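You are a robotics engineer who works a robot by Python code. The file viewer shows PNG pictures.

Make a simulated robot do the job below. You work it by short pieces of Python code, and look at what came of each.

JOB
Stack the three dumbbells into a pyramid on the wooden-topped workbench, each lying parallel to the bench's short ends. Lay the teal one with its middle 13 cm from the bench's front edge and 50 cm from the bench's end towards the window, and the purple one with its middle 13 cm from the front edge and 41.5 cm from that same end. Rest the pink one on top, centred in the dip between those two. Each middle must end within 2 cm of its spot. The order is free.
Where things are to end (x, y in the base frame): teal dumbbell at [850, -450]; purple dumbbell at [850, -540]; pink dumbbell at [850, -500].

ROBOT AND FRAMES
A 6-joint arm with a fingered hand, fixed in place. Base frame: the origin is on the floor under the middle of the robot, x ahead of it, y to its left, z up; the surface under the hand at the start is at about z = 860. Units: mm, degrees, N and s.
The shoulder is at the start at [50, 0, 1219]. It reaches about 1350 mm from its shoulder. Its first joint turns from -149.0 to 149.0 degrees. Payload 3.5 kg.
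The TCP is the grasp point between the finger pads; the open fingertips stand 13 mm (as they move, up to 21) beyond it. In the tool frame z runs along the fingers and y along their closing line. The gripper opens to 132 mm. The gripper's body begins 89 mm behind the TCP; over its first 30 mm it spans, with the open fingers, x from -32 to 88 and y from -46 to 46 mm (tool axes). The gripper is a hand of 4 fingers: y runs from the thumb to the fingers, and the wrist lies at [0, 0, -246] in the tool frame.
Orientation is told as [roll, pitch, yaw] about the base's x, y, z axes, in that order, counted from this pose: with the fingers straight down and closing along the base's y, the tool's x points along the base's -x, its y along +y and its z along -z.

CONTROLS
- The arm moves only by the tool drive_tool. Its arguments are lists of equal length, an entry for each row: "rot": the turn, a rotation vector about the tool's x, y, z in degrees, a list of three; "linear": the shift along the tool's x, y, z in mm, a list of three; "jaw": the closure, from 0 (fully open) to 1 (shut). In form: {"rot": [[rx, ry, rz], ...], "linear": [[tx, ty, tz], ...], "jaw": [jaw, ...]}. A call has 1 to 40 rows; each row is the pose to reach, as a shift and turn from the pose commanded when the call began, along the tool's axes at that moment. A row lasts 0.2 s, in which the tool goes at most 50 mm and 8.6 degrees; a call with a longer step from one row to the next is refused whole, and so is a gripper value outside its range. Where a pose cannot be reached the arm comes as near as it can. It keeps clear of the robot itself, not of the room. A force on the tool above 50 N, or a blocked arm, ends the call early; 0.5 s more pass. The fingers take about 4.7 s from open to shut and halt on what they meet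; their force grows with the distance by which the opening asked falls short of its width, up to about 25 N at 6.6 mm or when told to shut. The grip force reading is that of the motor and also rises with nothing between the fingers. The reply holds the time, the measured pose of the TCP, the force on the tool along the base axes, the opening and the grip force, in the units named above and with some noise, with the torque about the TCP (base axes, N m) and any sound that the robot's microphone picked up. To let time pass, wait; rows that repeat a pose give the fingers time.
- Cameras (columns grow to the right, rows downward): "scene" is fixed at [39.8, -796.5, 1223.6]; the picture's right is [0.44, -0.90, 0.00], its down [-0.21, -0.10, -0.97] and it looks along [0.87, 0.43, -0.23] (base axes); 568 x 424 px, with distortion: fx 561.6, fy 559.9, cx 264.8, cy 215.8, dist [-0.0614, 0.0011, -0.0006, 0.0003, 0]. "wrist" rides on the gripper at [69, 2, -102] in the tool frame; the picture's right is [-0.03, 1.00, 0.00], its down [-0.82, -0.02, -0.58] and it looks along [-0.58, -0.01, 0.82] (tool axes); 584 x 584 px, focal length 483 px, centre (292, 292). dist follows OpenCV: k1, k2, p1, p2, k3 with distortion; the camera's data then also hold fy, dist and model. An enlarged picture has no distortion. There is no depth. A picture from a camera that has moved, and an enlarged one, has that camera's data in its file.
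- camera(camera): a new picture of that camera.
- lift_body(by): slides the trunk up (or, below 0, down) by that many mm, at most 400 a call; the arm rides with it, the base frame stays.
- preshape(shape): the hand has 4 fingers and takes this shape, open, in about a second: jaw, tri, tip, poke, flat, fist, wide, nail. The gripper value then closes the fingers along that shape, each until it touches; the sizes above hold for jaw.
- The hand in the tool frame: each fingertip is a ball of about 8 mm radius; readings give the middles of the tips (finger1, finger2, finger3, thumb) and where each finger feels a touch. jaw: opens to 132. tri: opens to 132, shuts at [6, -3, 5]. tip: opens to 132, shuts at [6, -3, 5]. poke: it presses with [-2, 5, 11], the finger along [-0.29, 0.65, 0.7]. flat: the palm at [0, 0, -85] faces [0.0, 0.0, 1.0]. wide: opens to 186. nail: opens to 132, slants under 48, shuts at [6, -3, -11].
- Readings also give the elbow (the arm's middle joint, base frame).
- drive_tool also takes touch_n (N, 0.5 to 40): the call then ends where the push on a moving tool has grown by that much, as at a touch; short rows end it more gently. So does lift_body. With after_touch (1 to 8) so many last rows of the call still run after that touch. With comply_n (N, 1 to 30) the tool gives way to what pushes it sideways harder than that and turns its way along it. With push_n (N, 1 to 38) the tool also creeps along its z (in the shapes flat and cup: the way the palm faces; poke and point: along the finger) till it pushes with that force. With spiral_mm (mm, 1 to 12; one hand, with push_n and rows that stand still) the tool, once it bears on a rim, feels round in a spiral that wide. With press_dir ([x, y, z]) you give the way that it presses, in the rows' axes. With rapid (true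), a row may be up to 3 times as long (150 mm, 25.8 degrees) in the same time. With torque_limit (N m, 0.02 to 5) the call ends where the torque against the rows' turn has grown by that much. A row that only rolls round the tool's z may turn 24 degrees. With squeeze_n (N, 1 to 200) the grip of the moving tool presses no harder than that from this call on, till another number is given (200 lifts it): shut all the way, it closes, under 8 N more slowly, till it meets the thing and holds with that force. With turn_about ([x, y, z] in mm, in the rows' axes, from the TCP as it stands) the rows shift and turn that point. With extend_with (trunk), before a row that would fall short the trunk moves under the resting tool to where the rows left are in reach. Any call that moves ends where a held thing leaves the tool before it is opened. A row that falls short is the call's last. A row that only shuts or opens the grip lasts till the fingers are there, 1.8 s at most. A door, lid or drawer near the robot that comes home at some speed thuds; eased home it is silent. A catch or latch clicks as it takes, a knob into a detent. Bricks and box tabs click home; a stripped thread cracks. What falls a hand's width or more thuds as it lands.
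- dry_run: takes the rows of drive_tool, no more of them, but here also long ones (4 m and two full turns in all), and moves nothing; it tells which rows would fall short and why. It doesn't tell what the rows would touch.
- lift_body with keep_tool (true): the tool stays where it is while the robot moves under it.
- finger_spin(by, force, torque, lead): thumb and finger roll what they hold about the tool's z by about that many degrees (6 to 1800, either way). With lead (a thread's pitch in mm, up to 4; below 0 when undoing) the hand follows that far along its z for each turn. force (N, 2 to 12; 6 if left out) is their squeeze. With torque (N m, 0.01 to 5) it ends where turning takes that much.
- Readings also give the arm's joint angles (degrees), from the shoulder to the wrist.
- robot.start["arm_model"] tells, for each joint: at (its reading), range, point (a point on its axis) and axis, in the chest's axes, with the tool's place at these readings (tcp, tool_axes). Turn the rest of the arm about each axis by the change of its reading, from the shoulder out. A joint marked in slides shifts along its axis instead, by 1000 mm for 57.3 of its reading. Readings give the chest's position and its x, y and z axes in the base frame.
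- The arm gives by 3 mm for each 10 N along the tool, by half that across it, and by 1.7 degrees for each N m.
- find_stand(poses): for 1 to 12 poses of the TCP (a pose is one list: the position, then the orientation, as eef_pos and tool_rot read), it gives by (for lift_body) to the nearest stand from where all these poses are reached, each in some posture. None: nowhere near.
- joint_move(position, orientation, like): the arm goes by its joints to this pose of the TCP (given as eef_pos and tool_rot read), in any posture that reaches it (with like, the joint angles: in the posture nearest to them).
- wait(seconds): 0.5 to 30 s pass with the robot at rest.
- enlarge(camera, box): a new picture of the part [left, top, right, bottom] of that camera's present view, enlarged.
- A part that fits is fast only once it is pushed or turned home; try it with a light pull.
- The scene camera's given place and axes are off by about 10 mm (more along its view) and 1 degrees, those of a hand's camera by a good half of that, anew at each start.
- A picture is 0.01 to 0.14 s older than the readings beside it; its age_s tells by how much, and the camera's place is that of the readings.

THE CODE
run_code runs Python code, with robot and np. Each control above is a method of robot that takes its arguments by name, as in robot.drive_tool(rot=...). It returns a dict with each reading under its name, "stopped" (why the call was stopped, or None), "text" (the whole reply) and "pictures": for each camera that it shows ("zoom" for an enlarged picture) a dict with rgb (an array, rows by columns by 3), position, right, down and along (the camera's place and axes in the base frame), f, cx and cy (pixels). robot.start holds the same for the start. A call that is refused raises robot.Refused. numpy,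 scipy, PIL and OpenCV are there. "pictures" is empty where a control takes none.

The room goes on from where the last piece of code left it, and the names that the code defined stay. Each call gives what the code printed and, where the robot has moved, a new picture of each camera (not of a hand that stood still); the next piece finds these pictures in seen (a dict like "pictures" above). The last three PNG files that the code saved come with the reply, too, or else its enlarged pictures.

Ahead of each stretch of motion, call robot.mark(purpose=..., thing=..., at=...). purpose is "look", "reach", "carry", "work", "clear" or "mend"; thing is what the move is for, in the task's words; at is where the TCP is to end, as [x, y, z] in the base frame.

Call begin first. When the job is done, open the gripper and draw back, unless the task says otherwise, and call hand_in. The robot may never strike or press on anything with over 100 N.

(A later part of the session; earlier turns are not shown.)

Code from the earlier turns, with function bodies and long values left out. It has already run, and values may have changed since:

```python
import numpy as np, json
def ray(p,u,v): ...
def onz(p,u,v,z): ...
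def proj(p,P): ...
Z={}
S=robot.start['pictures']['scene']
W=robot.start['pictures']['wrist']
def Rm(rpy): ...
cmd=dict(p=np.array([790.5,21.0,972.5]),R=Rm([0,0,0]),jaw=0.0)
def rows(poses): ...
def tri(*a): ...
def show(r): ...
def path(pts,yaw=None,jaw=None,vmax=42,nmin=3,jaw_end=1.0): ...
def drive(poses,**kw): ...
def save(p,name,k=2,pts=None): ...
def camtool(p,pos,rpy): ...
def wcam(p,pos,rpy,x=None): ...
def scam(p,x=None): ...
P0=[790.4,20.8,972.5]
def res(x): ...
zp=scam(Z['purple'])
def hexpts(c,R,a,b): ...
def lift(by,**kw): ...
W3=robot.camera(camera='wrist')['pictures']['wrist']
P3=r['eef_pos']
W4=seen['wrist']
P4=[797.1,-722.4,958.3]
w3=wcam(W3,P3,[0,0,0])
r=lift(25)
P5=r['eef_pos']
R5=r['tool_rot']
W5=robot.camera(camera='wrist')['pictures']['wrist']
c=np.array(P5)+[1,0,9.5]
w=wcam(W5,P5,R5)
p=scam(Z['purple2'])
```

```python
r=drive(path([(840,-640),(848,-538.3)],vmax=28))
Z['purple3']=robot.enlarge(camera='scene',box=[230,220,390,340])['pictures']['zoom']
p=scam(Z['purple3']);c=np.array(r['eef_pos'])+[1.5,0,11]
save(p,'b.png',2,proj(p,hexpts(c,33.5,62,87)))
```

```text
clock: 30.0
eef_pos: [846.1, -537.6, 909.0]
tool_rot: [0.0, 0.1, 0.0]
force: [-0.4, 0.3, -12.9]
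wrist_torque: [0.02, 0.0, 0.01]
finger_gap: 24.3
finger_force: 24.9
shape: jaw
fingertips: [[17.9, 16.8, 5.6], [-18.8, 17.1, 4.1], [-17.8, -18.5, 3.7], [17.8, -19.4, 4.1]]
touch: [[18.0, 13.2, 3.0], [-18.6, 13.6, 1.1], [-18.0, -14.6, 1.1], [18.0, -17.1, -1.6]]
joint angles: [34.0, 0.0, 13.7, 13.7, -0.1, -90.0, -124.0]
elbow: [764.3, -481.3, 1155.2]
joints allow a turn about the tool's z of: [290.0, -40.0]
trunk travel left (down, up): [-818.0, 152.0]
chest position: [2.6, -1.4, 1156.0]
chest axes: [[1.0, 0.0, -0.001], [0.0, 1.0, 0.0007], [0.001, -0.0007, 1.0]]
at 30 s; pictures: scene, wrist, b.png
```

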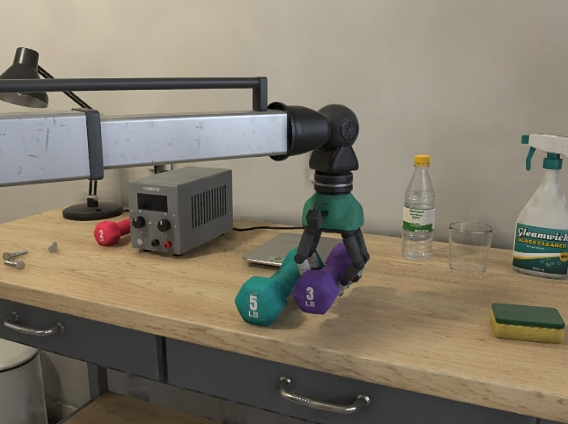

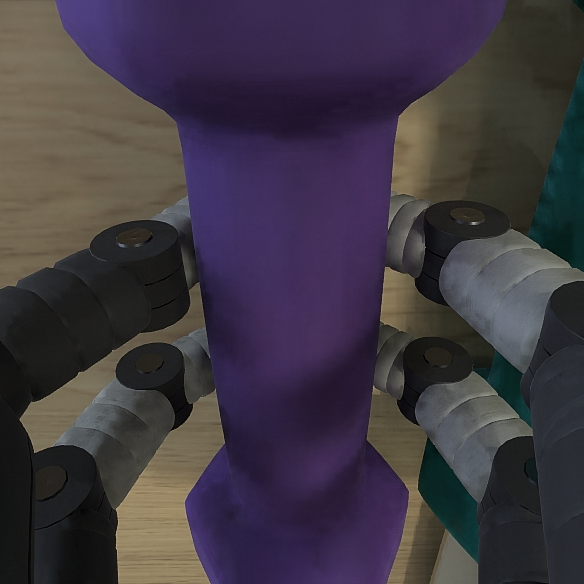

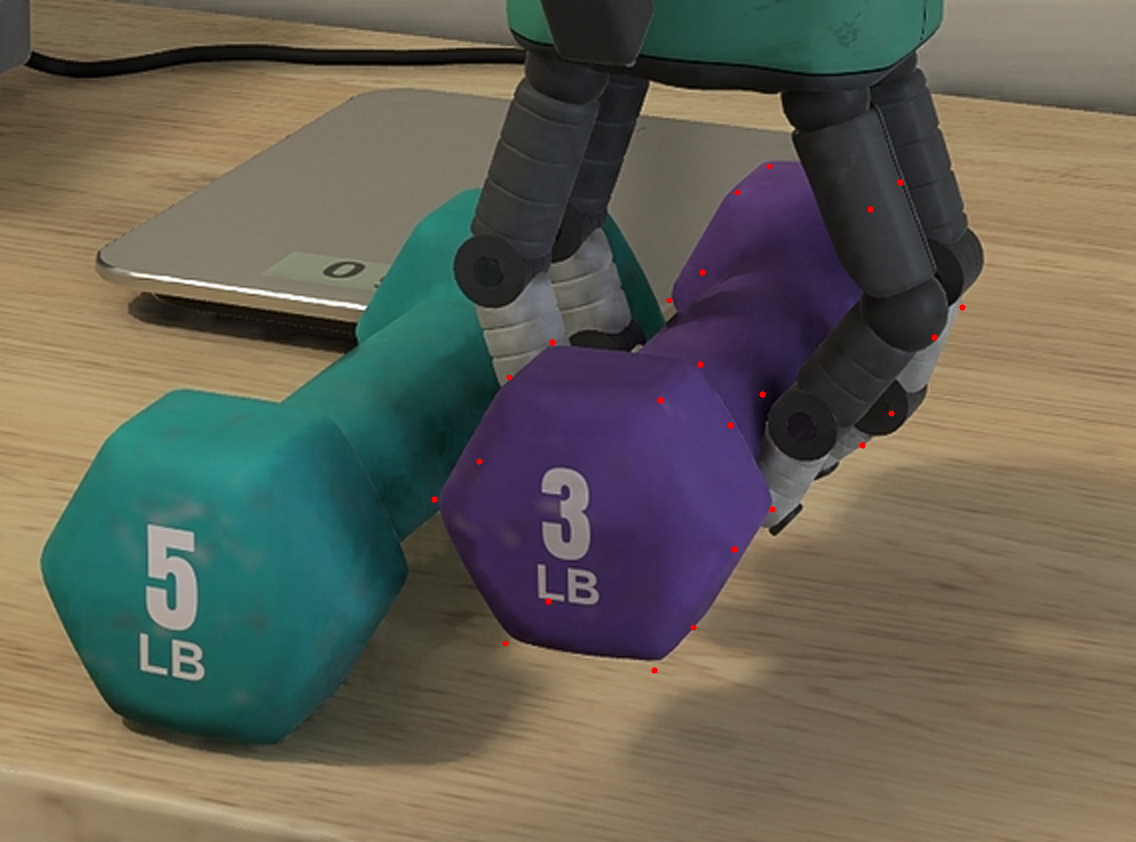

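```python
r=lift(-29.5,touch_n=12)
Z['purple4']=robot.enlarge(camera='scene',box=[230,220,390,340])['pictures']['zoom']
p=scam(Z['purple4'])
save(p,'b.png',2,proj(p,hexpts([847.5,-538.3,890.5],33.5,62,87)))
```

```text
clock: 32.9
eef_pos: [846.9, -536.7, 881.2]
tool_rot: [0.1, 0.1, 0.0]
force: [0.3, 0.7, -13.6]
wrist_torque: [0.01, 0.01, -0.01]
finger_gap: 24.4
finger_force: 24.5
shape: jaw
fingertips: [[17.9, 16.8, 5.6], [-18.8, 17.1, 4.1], [-17.8, -18.5, 3.7], [17.8, -19.4, 4.1]]
touch: [[18.4, 13.2, 0.4], [-18.6, 12.8, 0.7], [-18.2, -15.4, 1.0], [18.3, -17.3, -1.2]]
joint angles: [34.0, 0.0, 13.7, 13.7, 0.0, -90.0, -124.0]
elbow: [761.5, -478.2, 1128.3]
trunk travel left (down, up): [-789.0, 181.0]
chest position: [-0.3, -0.7, 1128.0]
chest axes: [[1.0, 0.0, -0.001], [0.0, 1.0, 0.0007], [0.001, -0.0007, 1.0]]
at 33 s; pictures: scene, wrist, b.png
```

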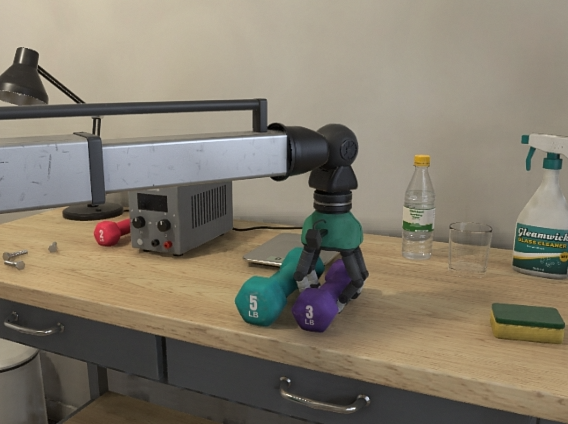

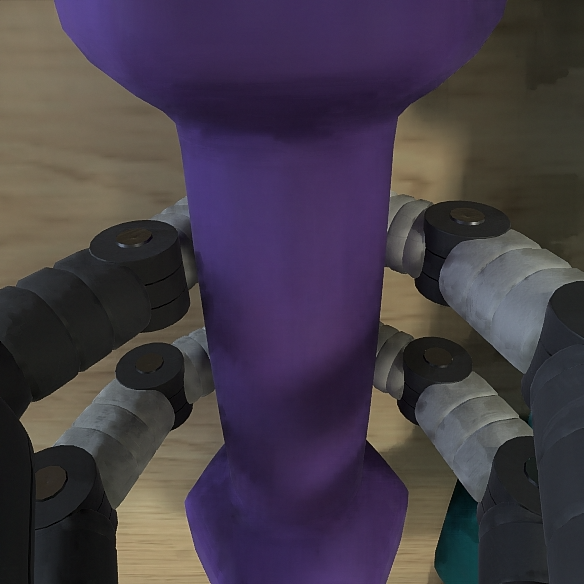

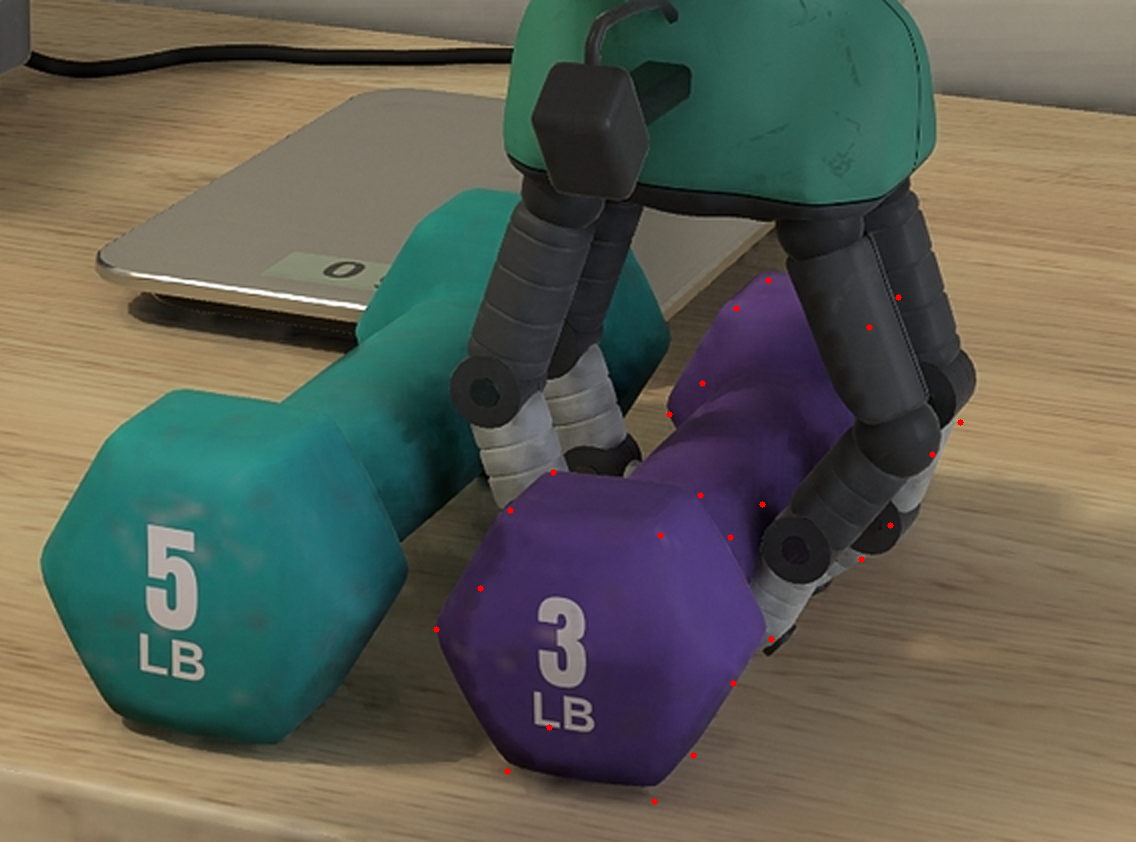

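```python
robot.mark(purpose='clear',thing='purple dumbbell',at=[848,-538,962])
r=drive([(cmd['p'],[0,0,0],0.63)])
assert r['finger_gap']>45 and r['stopped'] is None
r=lift(83);P6=r['eef_pos'];R6=r['tool_rot']
w0=wcam(W,P0,[0,0,0]);zk=scam(Z['pink']);s=scam(S)
print('pink',[onz(w0,*q,887) for q in [(298,478),(299,493),(396,470),(394,486),(301,578),(379,578)]])
print('pink handle',[onz(w0,*q,888) for q in [(319,545),(366,553)]])
print('psu',onz(w0,208,442,868),onz(zk,365,266,868),tri((w0,208,442),(zk,365,266)))
print([onz(s,*uv,868) for uv in [(132,248),(181,255),(233,229)]])
print('psu top',proj(s,[[975,-160,z] for z in (1000,1010,1020,1030)]))
print('lamp base',onz(s,92,210,872))
save(w0,'a.png',2,proj(w0,hexpts([1060,49,887],30,55,77)))
save(zk,'b.png',2,proj(zk,hexpts([1060,49,887],30,55,77)))
```

```text
clock: 34.2
eef_pos: [845.0, -536.0, 877.5]
tool_rot: [0.0, 0.0, 0.0]
force: [-0.6, 0.2, -0.6]
mean force: [0.28, -0.18, -3.86]
wrist_torque: [-0.02, 0.0, -0.01]
finger_gap: 47.8
finger_force: 0.1
shape: jaw
fingertips: [[18.4, 31.9, 5.4], [-18.2, 31.4, 4.8], [-17.7, -31.9, 5.8], [17.9, -32.7, 5.1]]
joint angles: [34.0, 0.0, 13.7, 13.7, 0.0, -90.0, -124.0]
elbow: [766.5, -479.8, 1126.6]
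joints allow a turn about the tool's z of: [290.0, -40.0]
trunk travel left (down, up): [-789.0, 181.0]
chest position: [-0.5, -0.5, 1123.2]
chest axes: [[1.0, 0.0, 0.0], [0.0, 1.0, 0.0], [0.0, 0.0, 1.0]]
clock: 35.7
eef_pos: [845.1, -536.1, 960.0]
tool_rot: [0.0, 0.0, 0.0]
force: [0.1, 0.2, 0.0]
wrist_torque: [0.0, 0.04, 0.0]
finger_gap: 47.9
finger_force: 0.0
shape: jaw
fingertips: [[18.4, 31.9, 5.4], [-18.2, 31.4, 4.8], [-17.7, -31.9, 5.8], [17.9, -32.7, 5.1]]
joint angles: [34.0, 0.0, 13.7, 13.7, 0.0, -90.0, -124.0]
elbow: [763.4, -480.0, 1206.2]
trunk travel left (down, up): [-872.0, 98.0]
chest position: [0.2, 0.5, 1207.5]
chest axes: [[1.0, 0.0, -0.0001], [0.0, 1.0, 0.0], [0.0001, 0.0, 1.0]]
pink [array([990.22,  19.08, 887.  ]), array([1006.39,   19.46,  887.  ]), array([983.5 ,  79.73, 887.  ]), array([1000.24,   80.12,  887.  ]), array([1120.43,   19.3 ,  887.  ]), array([1122.  ,   80.24,  887.  ])]
pink handle [array([1069.35,   32.87,  888.  ]), array([1081.47,   67.37,  888.  ])]
psu [978.09 -38.71 868.  ] [985.59 -27.16 868.  ] (array([972.74, -37.5 , 872.53]), [0.3, 0.3])
[array([979.74, -31.62, 868.  ]), array([ 982.74, -158.85,  868.  ]), array([1219.75, -154.65,  868.  ])]
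psu top [[176.91 194.53]
 [176.72 189.74]
 [176.54 184.93]
 [176.35 180.1 ]]
lamp base [1223.49  304.56  872.  ]
at 36 s; pictures: scene, wrist, a.png, b.png
```

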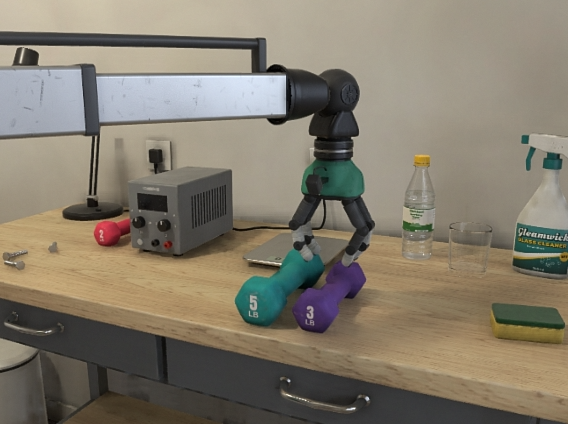

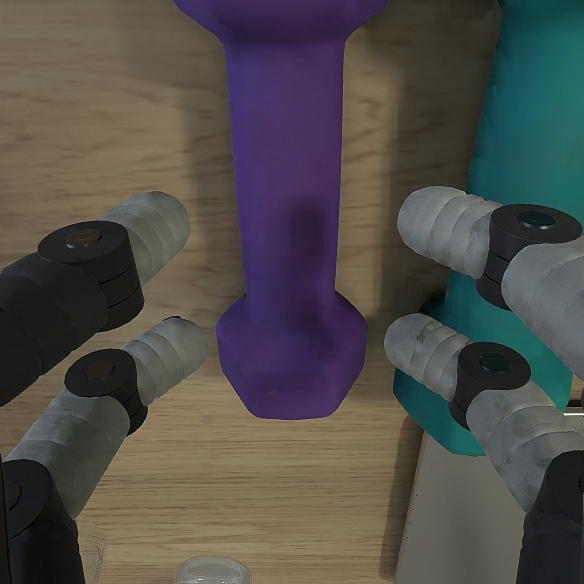

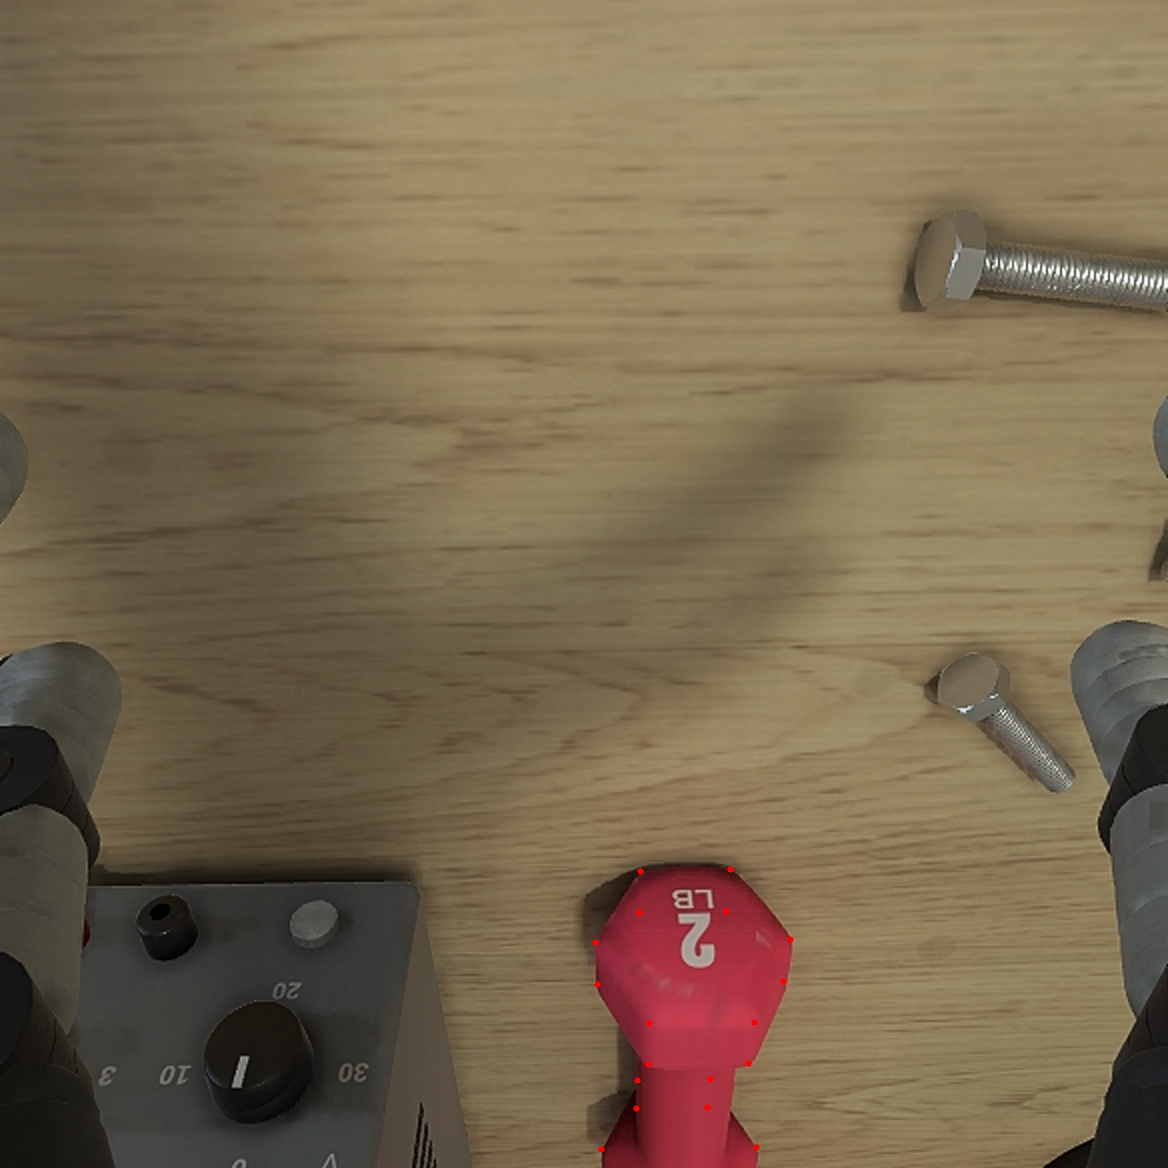

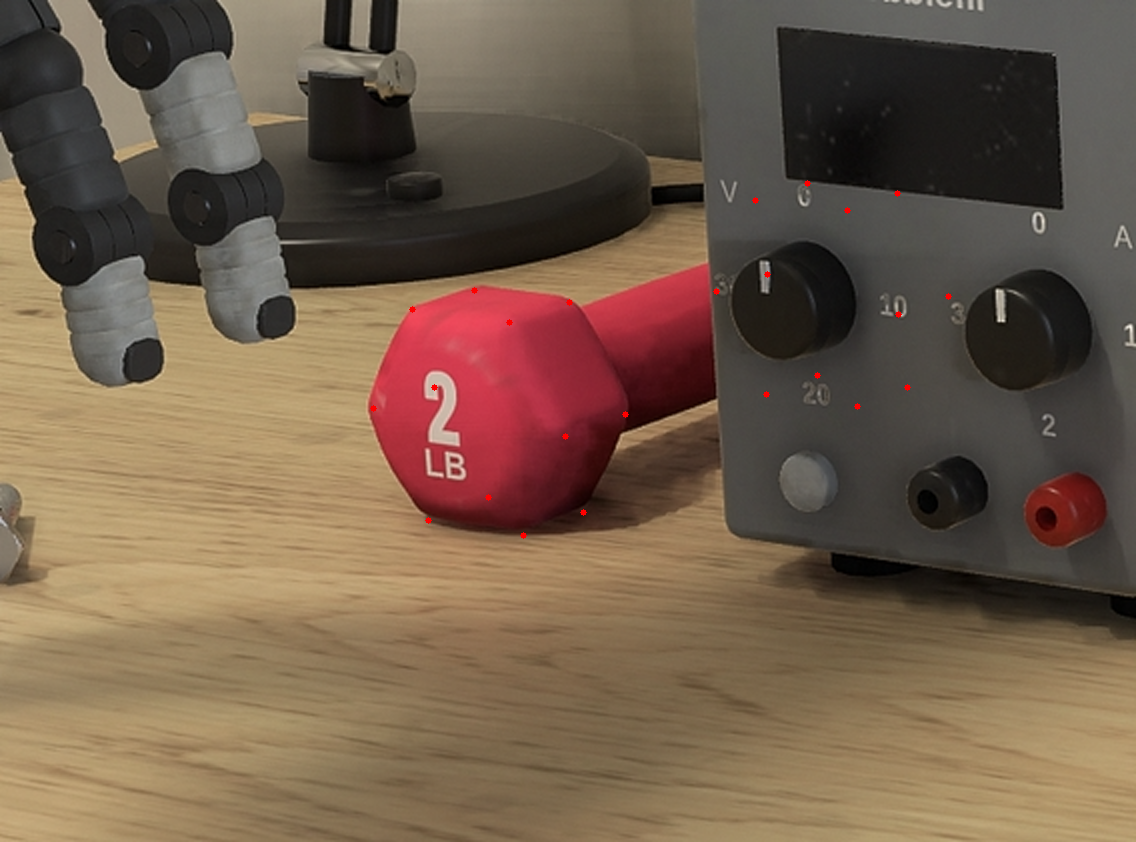

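```python
W6=seen['wrist'];w=wcam(W6,P6,R6)
print('purple',[onz(w,*q,890.5) for q in [(215,329),(368,323)]],[onz(w,*q,892) for q in [(224,45),(346,40),(245,293),(335,290)]])
def clearance(ps,hx,hy):
    P=np.array([cmd['p']]+[p for p,_,_ in ps]);t=np.linspace(0,len(P)-1,600)
    x=np.interp(t,range(len(P)),P[:,0]);y=np.interp(t,range(len(P)),P[:,1])
    dx=np.maximum(0,950-(x+hx));dy=np.maximum(0,np.maximum((y-hy)-(-36),-165-(y+hy)))
    return np.hypot(dx,dy).min()
ps=path([(850,-150),(825,62),(870,55),(1062.5,49.5)],jaw=0.575,vmax=42)
cl=clearance(ps,36,66);print(len(ps),cl);print(np.array([p[:2] for p,_,_ in ps]).round().T)
d=robot.dry_run(**rows(ps));print(d['text'])
assert cl>17 and 'every row' in d['text']
robot.mark(purpose='reach',thing='pink dumbbell',at=[1061,49.5,881])
r=drive(ps);P7=r['eef_pos'];R7=r['tool_rot']
```

```text
purple [array([ 910.62, -572.5 ,  890.5 ]), array([ 908.87, -505.1 ,  890.5 ])] [array([ 797.94, -556.61,  892.  ]), array([ 797.45, -519.37,  892.  ]), array([ 890.5 , -557.51,  892.  ]), array([ 889.89, -520.18,  892.  ])]
27 9.055255711751784
[[ 848.  848.  848.  848.  848.  848.  848.  847.  847.  847.  846.  846.
   846.  847.  849.  853.  862.  878.  905.  937.  968.  995. 1018. 1037.
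  1051. 1059. 1062.]
 [-535. -527. -513. -494. -470. -443. -413. -379. -343. -305. -265. -225.
  -183. -141. -100.  -59.  -21.   14.   37.   47.   50.   51.   51.   50.
    50.   50.   50.]]
every row is in reach
fingertips at the last pose, as now bent (base frame): [[1042.0, 83.0, 956.0], [1078.0, 83.0, 956.0], [1078.0, 19.0, 956.0], [1042.0, 19.0, 956.0]]
Traceback (most recent call last):
  File "code23", line 12, in <module>
    assert cl>17 and 'every row' in d['text']
           ^^^^^^^^^^^^^^^^^^^^^^^^^^^^^^^^^^
AssertionError
at 36 s; pictures: scene, wrist
```

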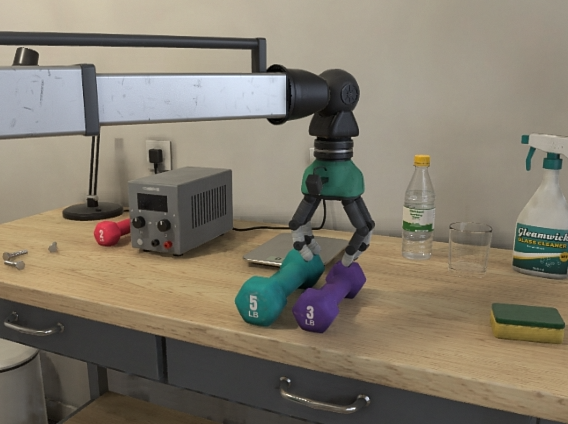

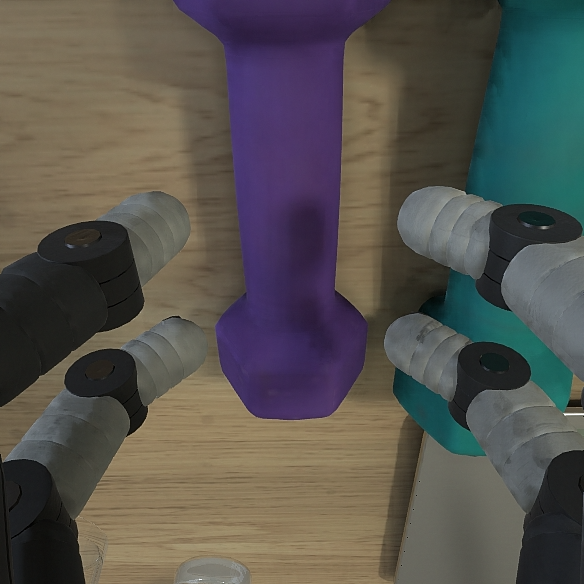

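```python
ps=path([(850,-150),(810,85),(840,65),(1062.5,49.5)],jaw=0.575,vmax=42)
cl=clearance(ps,36,66);print(len(ps),cl);print(np.array([p[:2] for p,_,_ in ps]).round().T)
assert cl>17
robot.mark(purpose='reach',thing='pink dumbbell',at=[1061,49.5,881])
r=drive(ps);P7=r['eef_pos'];R7=r['tool_rot']
```

```text
28 19.5
[[ 848.  848.  848.  848.  848.  848.  847.  847.  846.  845.  843.  842.
   841.  840.  839.  840.  844.  854.  877.  909.  941.  971.  997. 1020.
  1038. 1051. 1060. 1062.]
 [-535. -527. -513. -495. -473. -447. -417. -384. -349. -312. -273. -233.
  -192. -150. -109.  -67.  -27.   10.   40.   53.   56.   56.   54.   53.
    51.   50.   50.   50.]]
clock: 41.5
eef_pos: [1060.9, 51.3, 961.6]
tool_rot: [0.0, 0.0, 0.0]
force: [0.1, -0.6, 0.6]
wrist_torque: [0.0, 0.0, 0.0]
finger_gap: 55.3
finger_force: 0.0
shape: jaw
fingertips: [[16.8, 34.4, 4.7], [-18.0, 35.6, 4.3], [-17.6, -35.4, 4.9], [18.1, -34.7, 5.2]]
joint angles: [-2.9, 0.0, 15.3, 15.3, 0.0, -90.0, -87.1]
elbow: [962.0, 44.5, 1206.2]
joints allow a turn about the tool's z of: [260.0, -80.0]
trunk travel left (down, up): [-872.0, 98.0]
chest position: [0.2, 0.5, 1207.4]
chest axes: [[1.0, 0.0, -0.0001], [0.0, 1.0, 0.0], [0.0001, 0.0, 1.0]]
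at 42 s; pictures: scene, wrist
```

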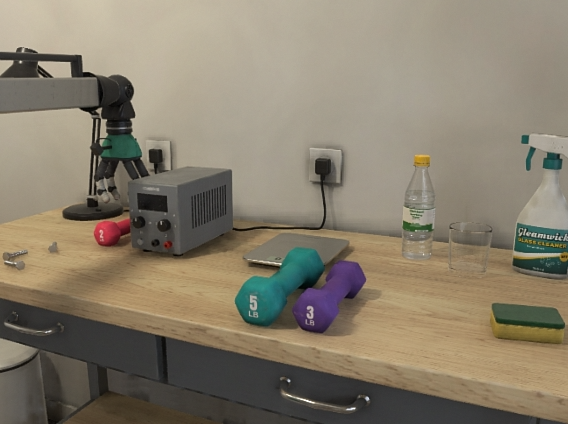

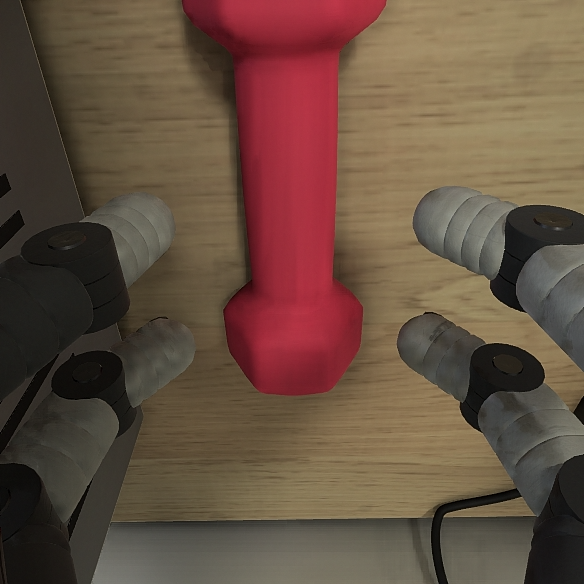

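```python
W7=seen['wrist'];w=wcam(W7,P7,R7)
print('corners',[onz(w,*q,887) for q in [(183,12),(386,6),(224,311),(227,343),(363,307),(361,340)]])
print('handle',[onz(w,*q,888.5) for q in [(234,58),(340,52),(252,278),(333,276)]])
print('far top',onz(w,294,395,914))
Z['base']=robot.enlarge(camera='scene',box=[225,235,375,345])['pictures']['zoom'];p=scam(Z['base'])
save(p,'b.png',2,proj(p,np.r_[hexpts([847.5,-538.4,890.5],33.5,62,87),hexpts([848,-453.7,895.5],39,72.5,100.5)]))
```

```text
corners [array([1005.24,   18.3 ,  887.  ]), array([1005.11,   80.51,  887.  ]), array([1120.41,   18.93,  887.  ]), array([1139.07,   18.39,  887.  ]), array([1119.69,   80.43,  887.  ]), array([1138.76,   80.66,  887.  ])]
handle [array([1018.22,   32.94,  888.5 ]), array([1017.28,   66.76,  888.5 ]), array([1102.27,   32.75,  888.5 ]), array([1102.09,   66.66,  888.5 ])]
far top [1145.63   49.33  914.  ]
at 42 s; pictures: b.png
```

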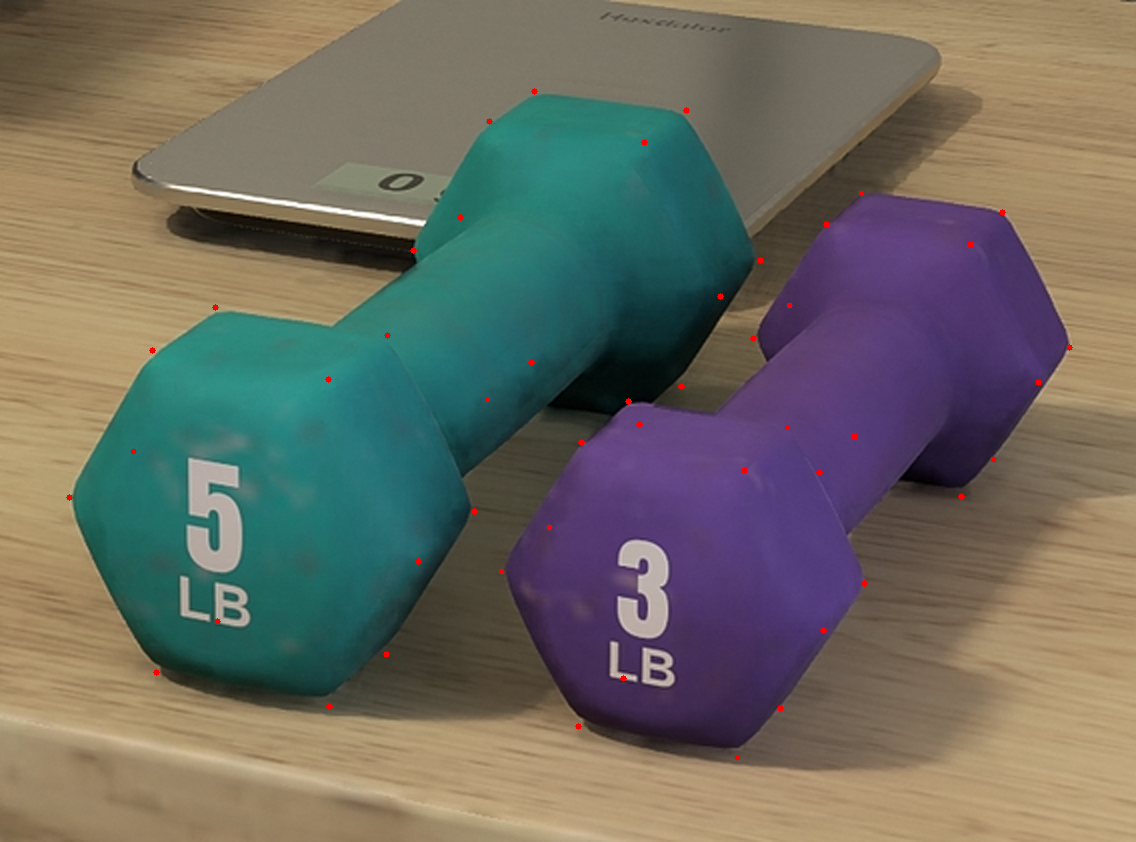

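```python
robot.mark(purpose='reach',thing='pink dumbbell',at=[1061,50,882.5])
r=lift(-78.5)
assert r['stopped'] is None and abs(r['force'][2])<4
r=drive([(cmd['p'],[0,0,0],1.0)],squeeze_n=20)
```

```text
clock: 43.0
eef_pos: [1061.9, 51.6, 881.6]
tool_rot: [0.0, 0.0, 0.0]
force: [0.4, -0.5, 0.3]
wrist_torque: [0.0, 0.0, -0.02]
finger_gap: 55.3
finger_force: 0.0
shape: jaw
fingertips: [[16.8, 34.4, 4.7], [-18.0, 35.6, 4.3], [-17.6, -35.4, 4.9], [18.1, -34.7, 5.2]]
joint angles: [-2.9, 0.0, 15.3, 15.3, 0.0, -90.0, -87.1]
elbow: [961.9, 46.8, 1128.8]
trunk travel left (down, up): [-793.0, 177.0]
chest position: [0.5, -0.7, 1128.4]
chest axes: [[1.0, 0.0, -0.0001], [0.0, 1.0, 0.0], [0.0001, 0.0, 1.0]]
clock: 45.3
eef_pos: [1060.8, 51.7, 881.2]
tool_rot: [0.0, 0.1, 0.0]
force: [-0.9, -0.9, -3.8]
mean force: [0.07, -0.12, -0.31]
wrist_torque: [0.03, -0.02, 0.0]
finger_gap: 24.0
finger_force: 19.5
shape: jaw
fingertips: [[17.9, 18.2, 4.7], [-18.3, 17.7, 5.4], [-18.0, -18.8, 5.1], [17.7, -18.6, 4.3]]
touch: [[17.9, 13.2, 1.3], [-18.5, 14.4, 1.5], [-18.1, -15.3, 2.3], [17.9, -16.0, -0.1]]
joint angles: [-2.9, 0.0, 15.3, 15.3, 0.0, -90.0, -87.1]
elbow: [961.4, 48.6, 1126.4]
joints allow a turn about the tool's z of: [260.0, -80.0]
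trunk travel left (down, up): [-793.0, 177.0]
chest position: [1.1, 0.4, 1128.3]
chest axes: [[1.0, 0.0, -0.0009], [0.0, 1.0, 0.0], [0.0009, 0.0, 1.0]]
at 45 s; pictures: scene, wrist
```

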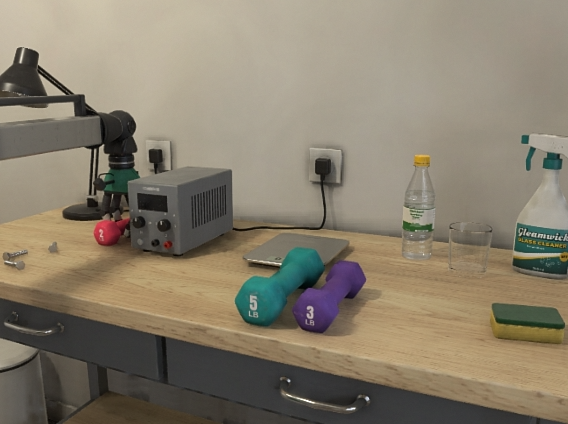

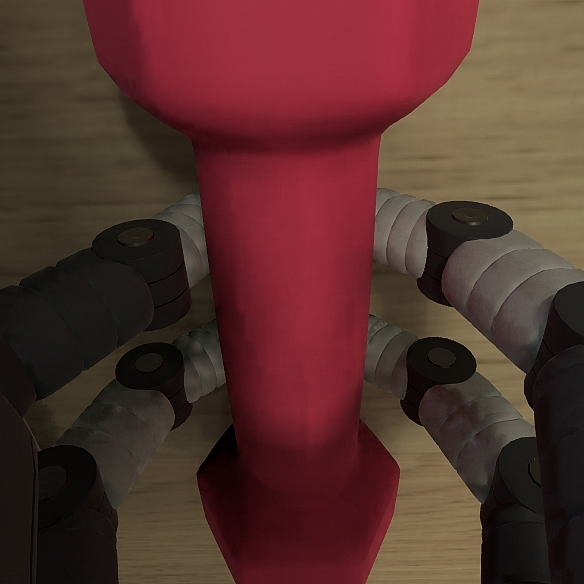

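```python
robot.mark(purpose='carry',thing='pink dumbbell',at=[847,-500,931])
r=lift(88);P8=r['eef_pos'];R8=r['tool_rot']
W8=robot.camera(camera='wrist')['pictures']['wrist']
Z['pink2']=robot.enlarge(camera='scene',box=[70,150,160,230])['pictures']['zoom']
c=np.array(P8)+[1.3,-0.5,6.5]
w=wcam(W8,P8,R8);p=scam(Z['pink2'])
save(w,'a.png',2,proj(w,hexpts(c,30.7,57.5,80)));save(p,'b.png',2,proj(p,hexpts(c,30.7,57.5,80)))
ps=path([(800,65),(780,80),(825,-150),(848.5,-500.5)],vmax=36)
print(len(ps),clearance(ps,36,56),clearance(ps,92,32));print(np.array([p[:2] for p,_,_ in ps]).round().T)
```

```text
clock: 46.8
eef_pos: [1061.8, 52.0, 971.8]
tool_rot: [0.0, 0.1, 0.0]
force: [0.3, 1.3, -10.3]
wrist_torque: [0.0, -0.01, 0.0]
finger_gap: 24.2
finger_force: 19.6
shape: jaw
fingertips: [[17.9, 18.2, 4.7], [-18.3, 17.7, 5.4], [-18.0, -18.8, 5.1], [17.7, -18.6, 4.3]]
touch: [[17.5, 14.4, 1.9], [-18.4, 14.7, 1.6], [-18.4, -15.0, 1.7], [17.7, -15.6, 0.5]]
joint angles: [-2.9, 0.0, 15.2, 15.2, 0.0, -90.0, -87.1]
elbow: [962.9, 47.7, 1222.9]
trunk travel left (down, up): [-881.0, 89.0]
chest position: [1.5, 0.3, 1220.1]
chest axes: [[1.0, 0.0, -0.001], [0.0, 1.0, 0.0], [0.001, 0.0, 1.0]]
32 29.5 33.11256773199718
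[[1060. 1054. 1044. 1030. 1012.  992.  969.  943.  915.  885.  855.  831.
   820.  815.  815.  816.  819.  822.  825.  828.  831.  834.  837.  839.
   841.  843.  845.  846.  847.  848.  848.  848.]
 [  50.   50.   51.   51.   53.   54.   55.   56.   55.   52.   42.   19.
   -12.  -47.  -83. -119. -154. -190. -225. -259. -292. -323. -353. -381.
  -407. -430. -450. -468. -482. -492. -498. -500.]]
at 47 s; pictures: scene, wrist, a.png, b.png
```

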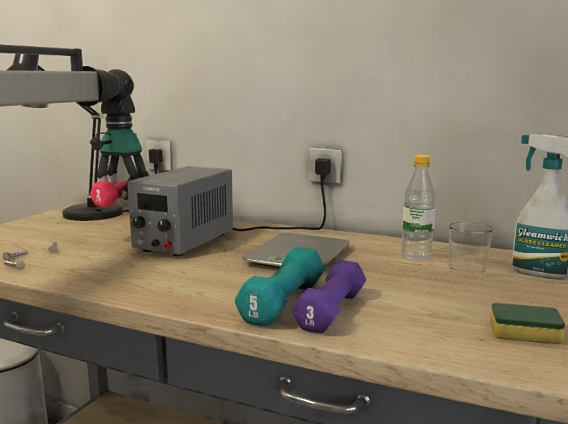

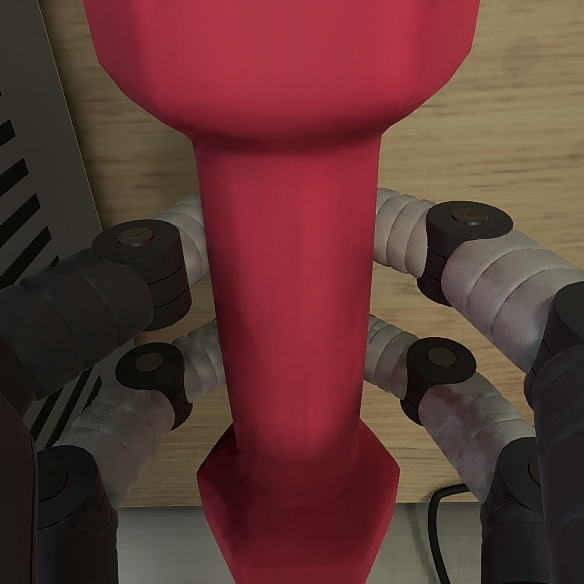

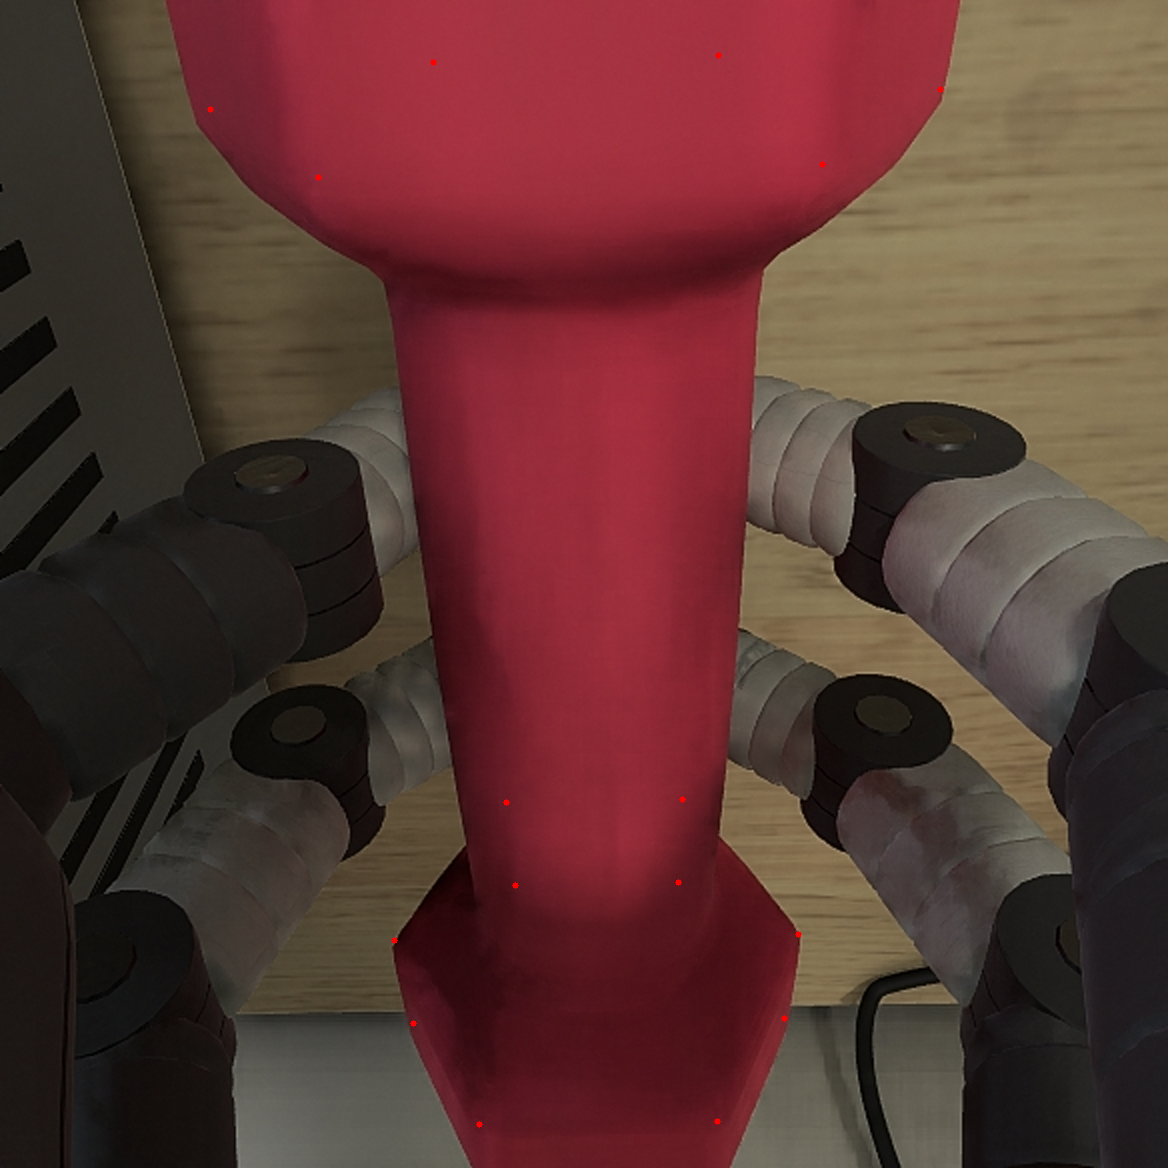

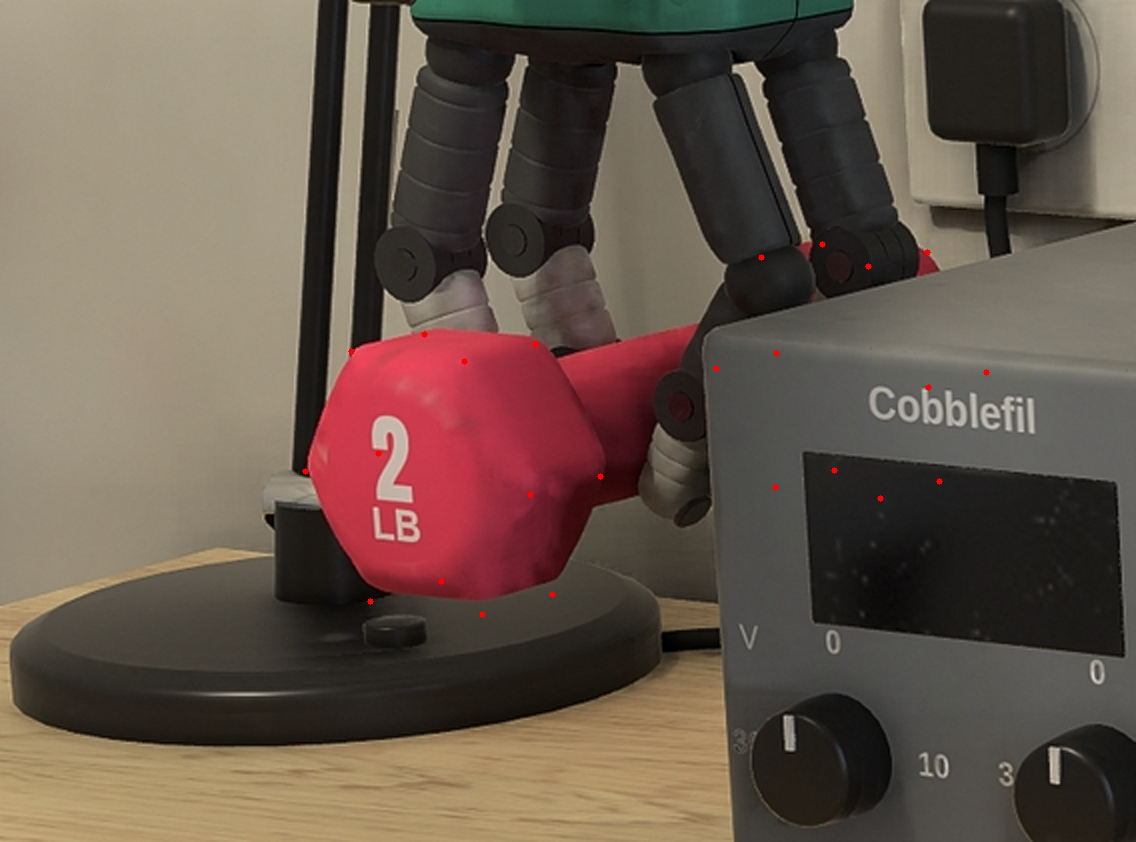

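```python
ps=path([(800,65),(780,80),(825,-150),(848,-500.7)],vmax=36)
r=drive(ps);P9=r['eef_pos'];R9=r['tool_rot']
Z['over']=robot.enlarge(camera='scene',box=[215,195,385,340])['pictures']['zoom'];p=scam(Z['over'])
save(p,'b.png',2,proj(p,hexpts([848,-500.3,P9[2]+7],30.7,57.5,80)))
```

```text
clock: 53.9
eef_pos: [847.4, -499.5, 972.2]
tool_rot: [0.0, 0.1, 0.0]
force: [0.5, -0.6, -9.0]
wrist_torque: [0.04, 0.03, 0.02]
finger_gap: 24.2
finger_force: 20.0
shape: jaw
fingertips: [[17.9, 18.2, 4.7], [-18.3, 17.7, 5.4], [-18.0, -18.8, 5.1], [17.7, -18.6, 4.3]]
touch: [[17.9, 13.1, 3.2], [-17.9, 13.9, 2.4], [-18.0, -15.0, 2.0], [18.1, -16.2, 0.2]]
joint angles: [32.1, 0.0, 13.2, 13.2, 0.0, -90.0, -122.0]
elbow: [762.5, -444.7, 1216.1]
joints allow a turn about the tool's z of: [290.0, -50.0]
trunk travel left (down, up): [-881.0, 89.0]
chest position: [0.0, -0.8, 1217.7]
chest axes: [[1.0, 0.0, -0.0007], [0.0, 1.0, 0.0004], [0.0007, -0.0004, 1.0]]
at 54 s; pictures: scene, wrist, b.png
```

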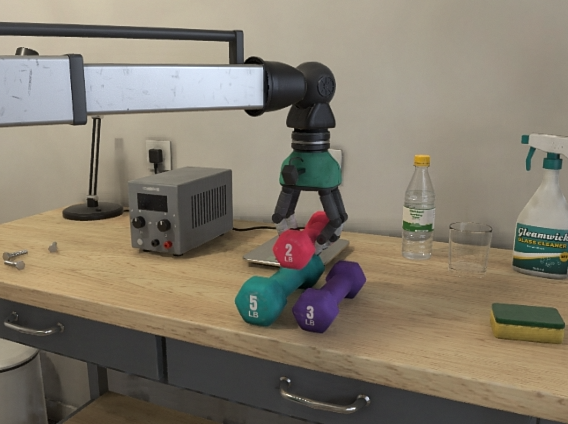

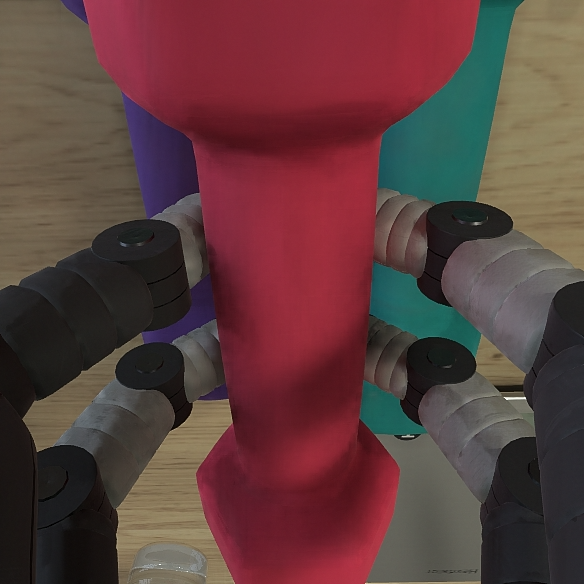

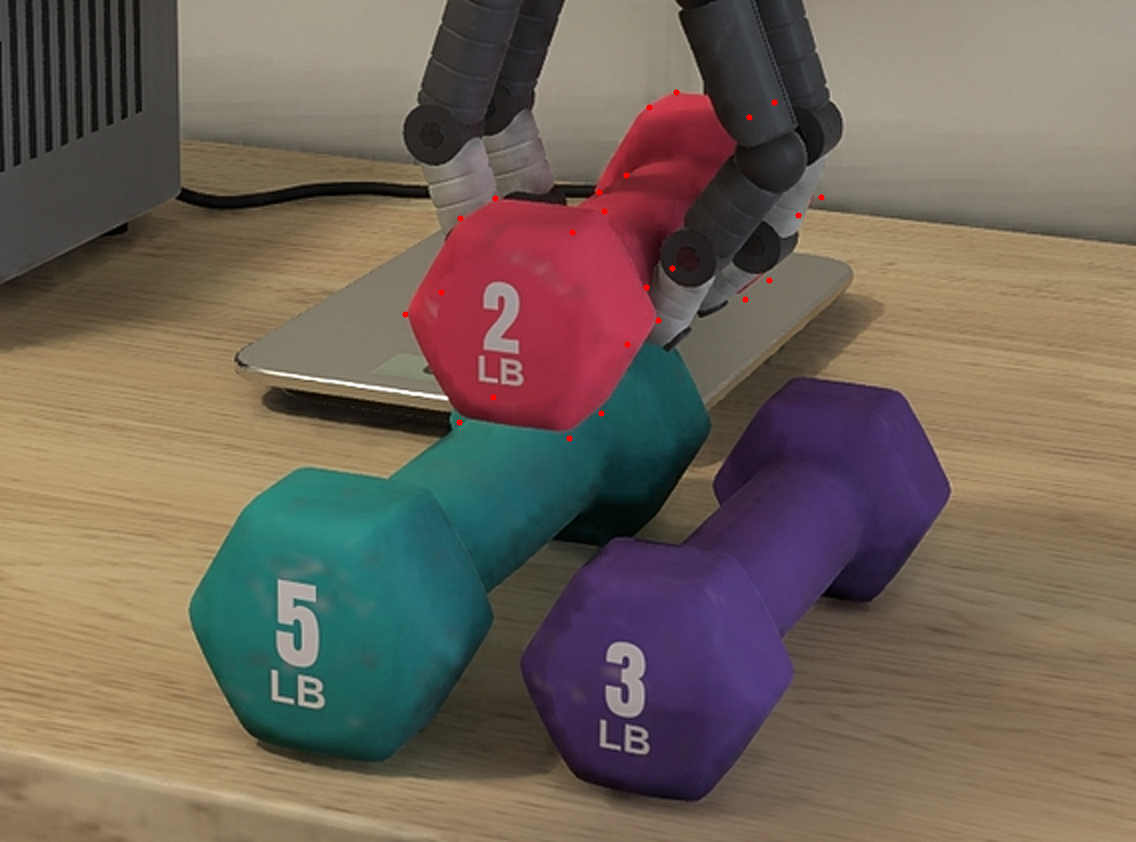

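```python
r=lift(-43,touch_n=4);P10=r['eef_pos']
Z['seat']=robot.enlarge(camera='scene',box=[225,225,375,340])['pictures']['zoom'];p=scam(Z['seat'])
save(p,'b.png',2)
```

```text
clock: 57.1
eef_pos: [845.1, -498.0, 929.0]
tool_rot: [0.1, 0.0, -0.1]
force: [-0.3, -0.1, -6.0]
wrist_torque: [0.03, 0.01, -0.07]
finger_gap: 24.3
finger_force: 19.8
shape: jaw
fingertips: [[17.9, 18.2, 4.7], [-19.0, 16.7, 4.0], [-18.0, -18.8, 5.1], [17.7, -18.6, 4.3]]
touch: [[18.3, 12.2, 1.6], [-18.7, 13.8, 2.2], [-18.4, -15.2, 2.3], [18.3, -16.1, 0.4]]
joint angles: [32.1, 0.0, 13.2, 13.2, 0.0, -90.0, -122.0]
elbow: [761.3, -445.8, 1176.9]
trunk travel left (down, up): [-838.0, 132.0]
chest position: [-0.2, -0.1, 1176.2]
chest axes: [[1.0, 0.0, -0.0004], [0.0, 1.0, 0.0003], [0.0004, -0.0003, 1.0]]
at 57 s; pictures: scene, wrist, b.png
```

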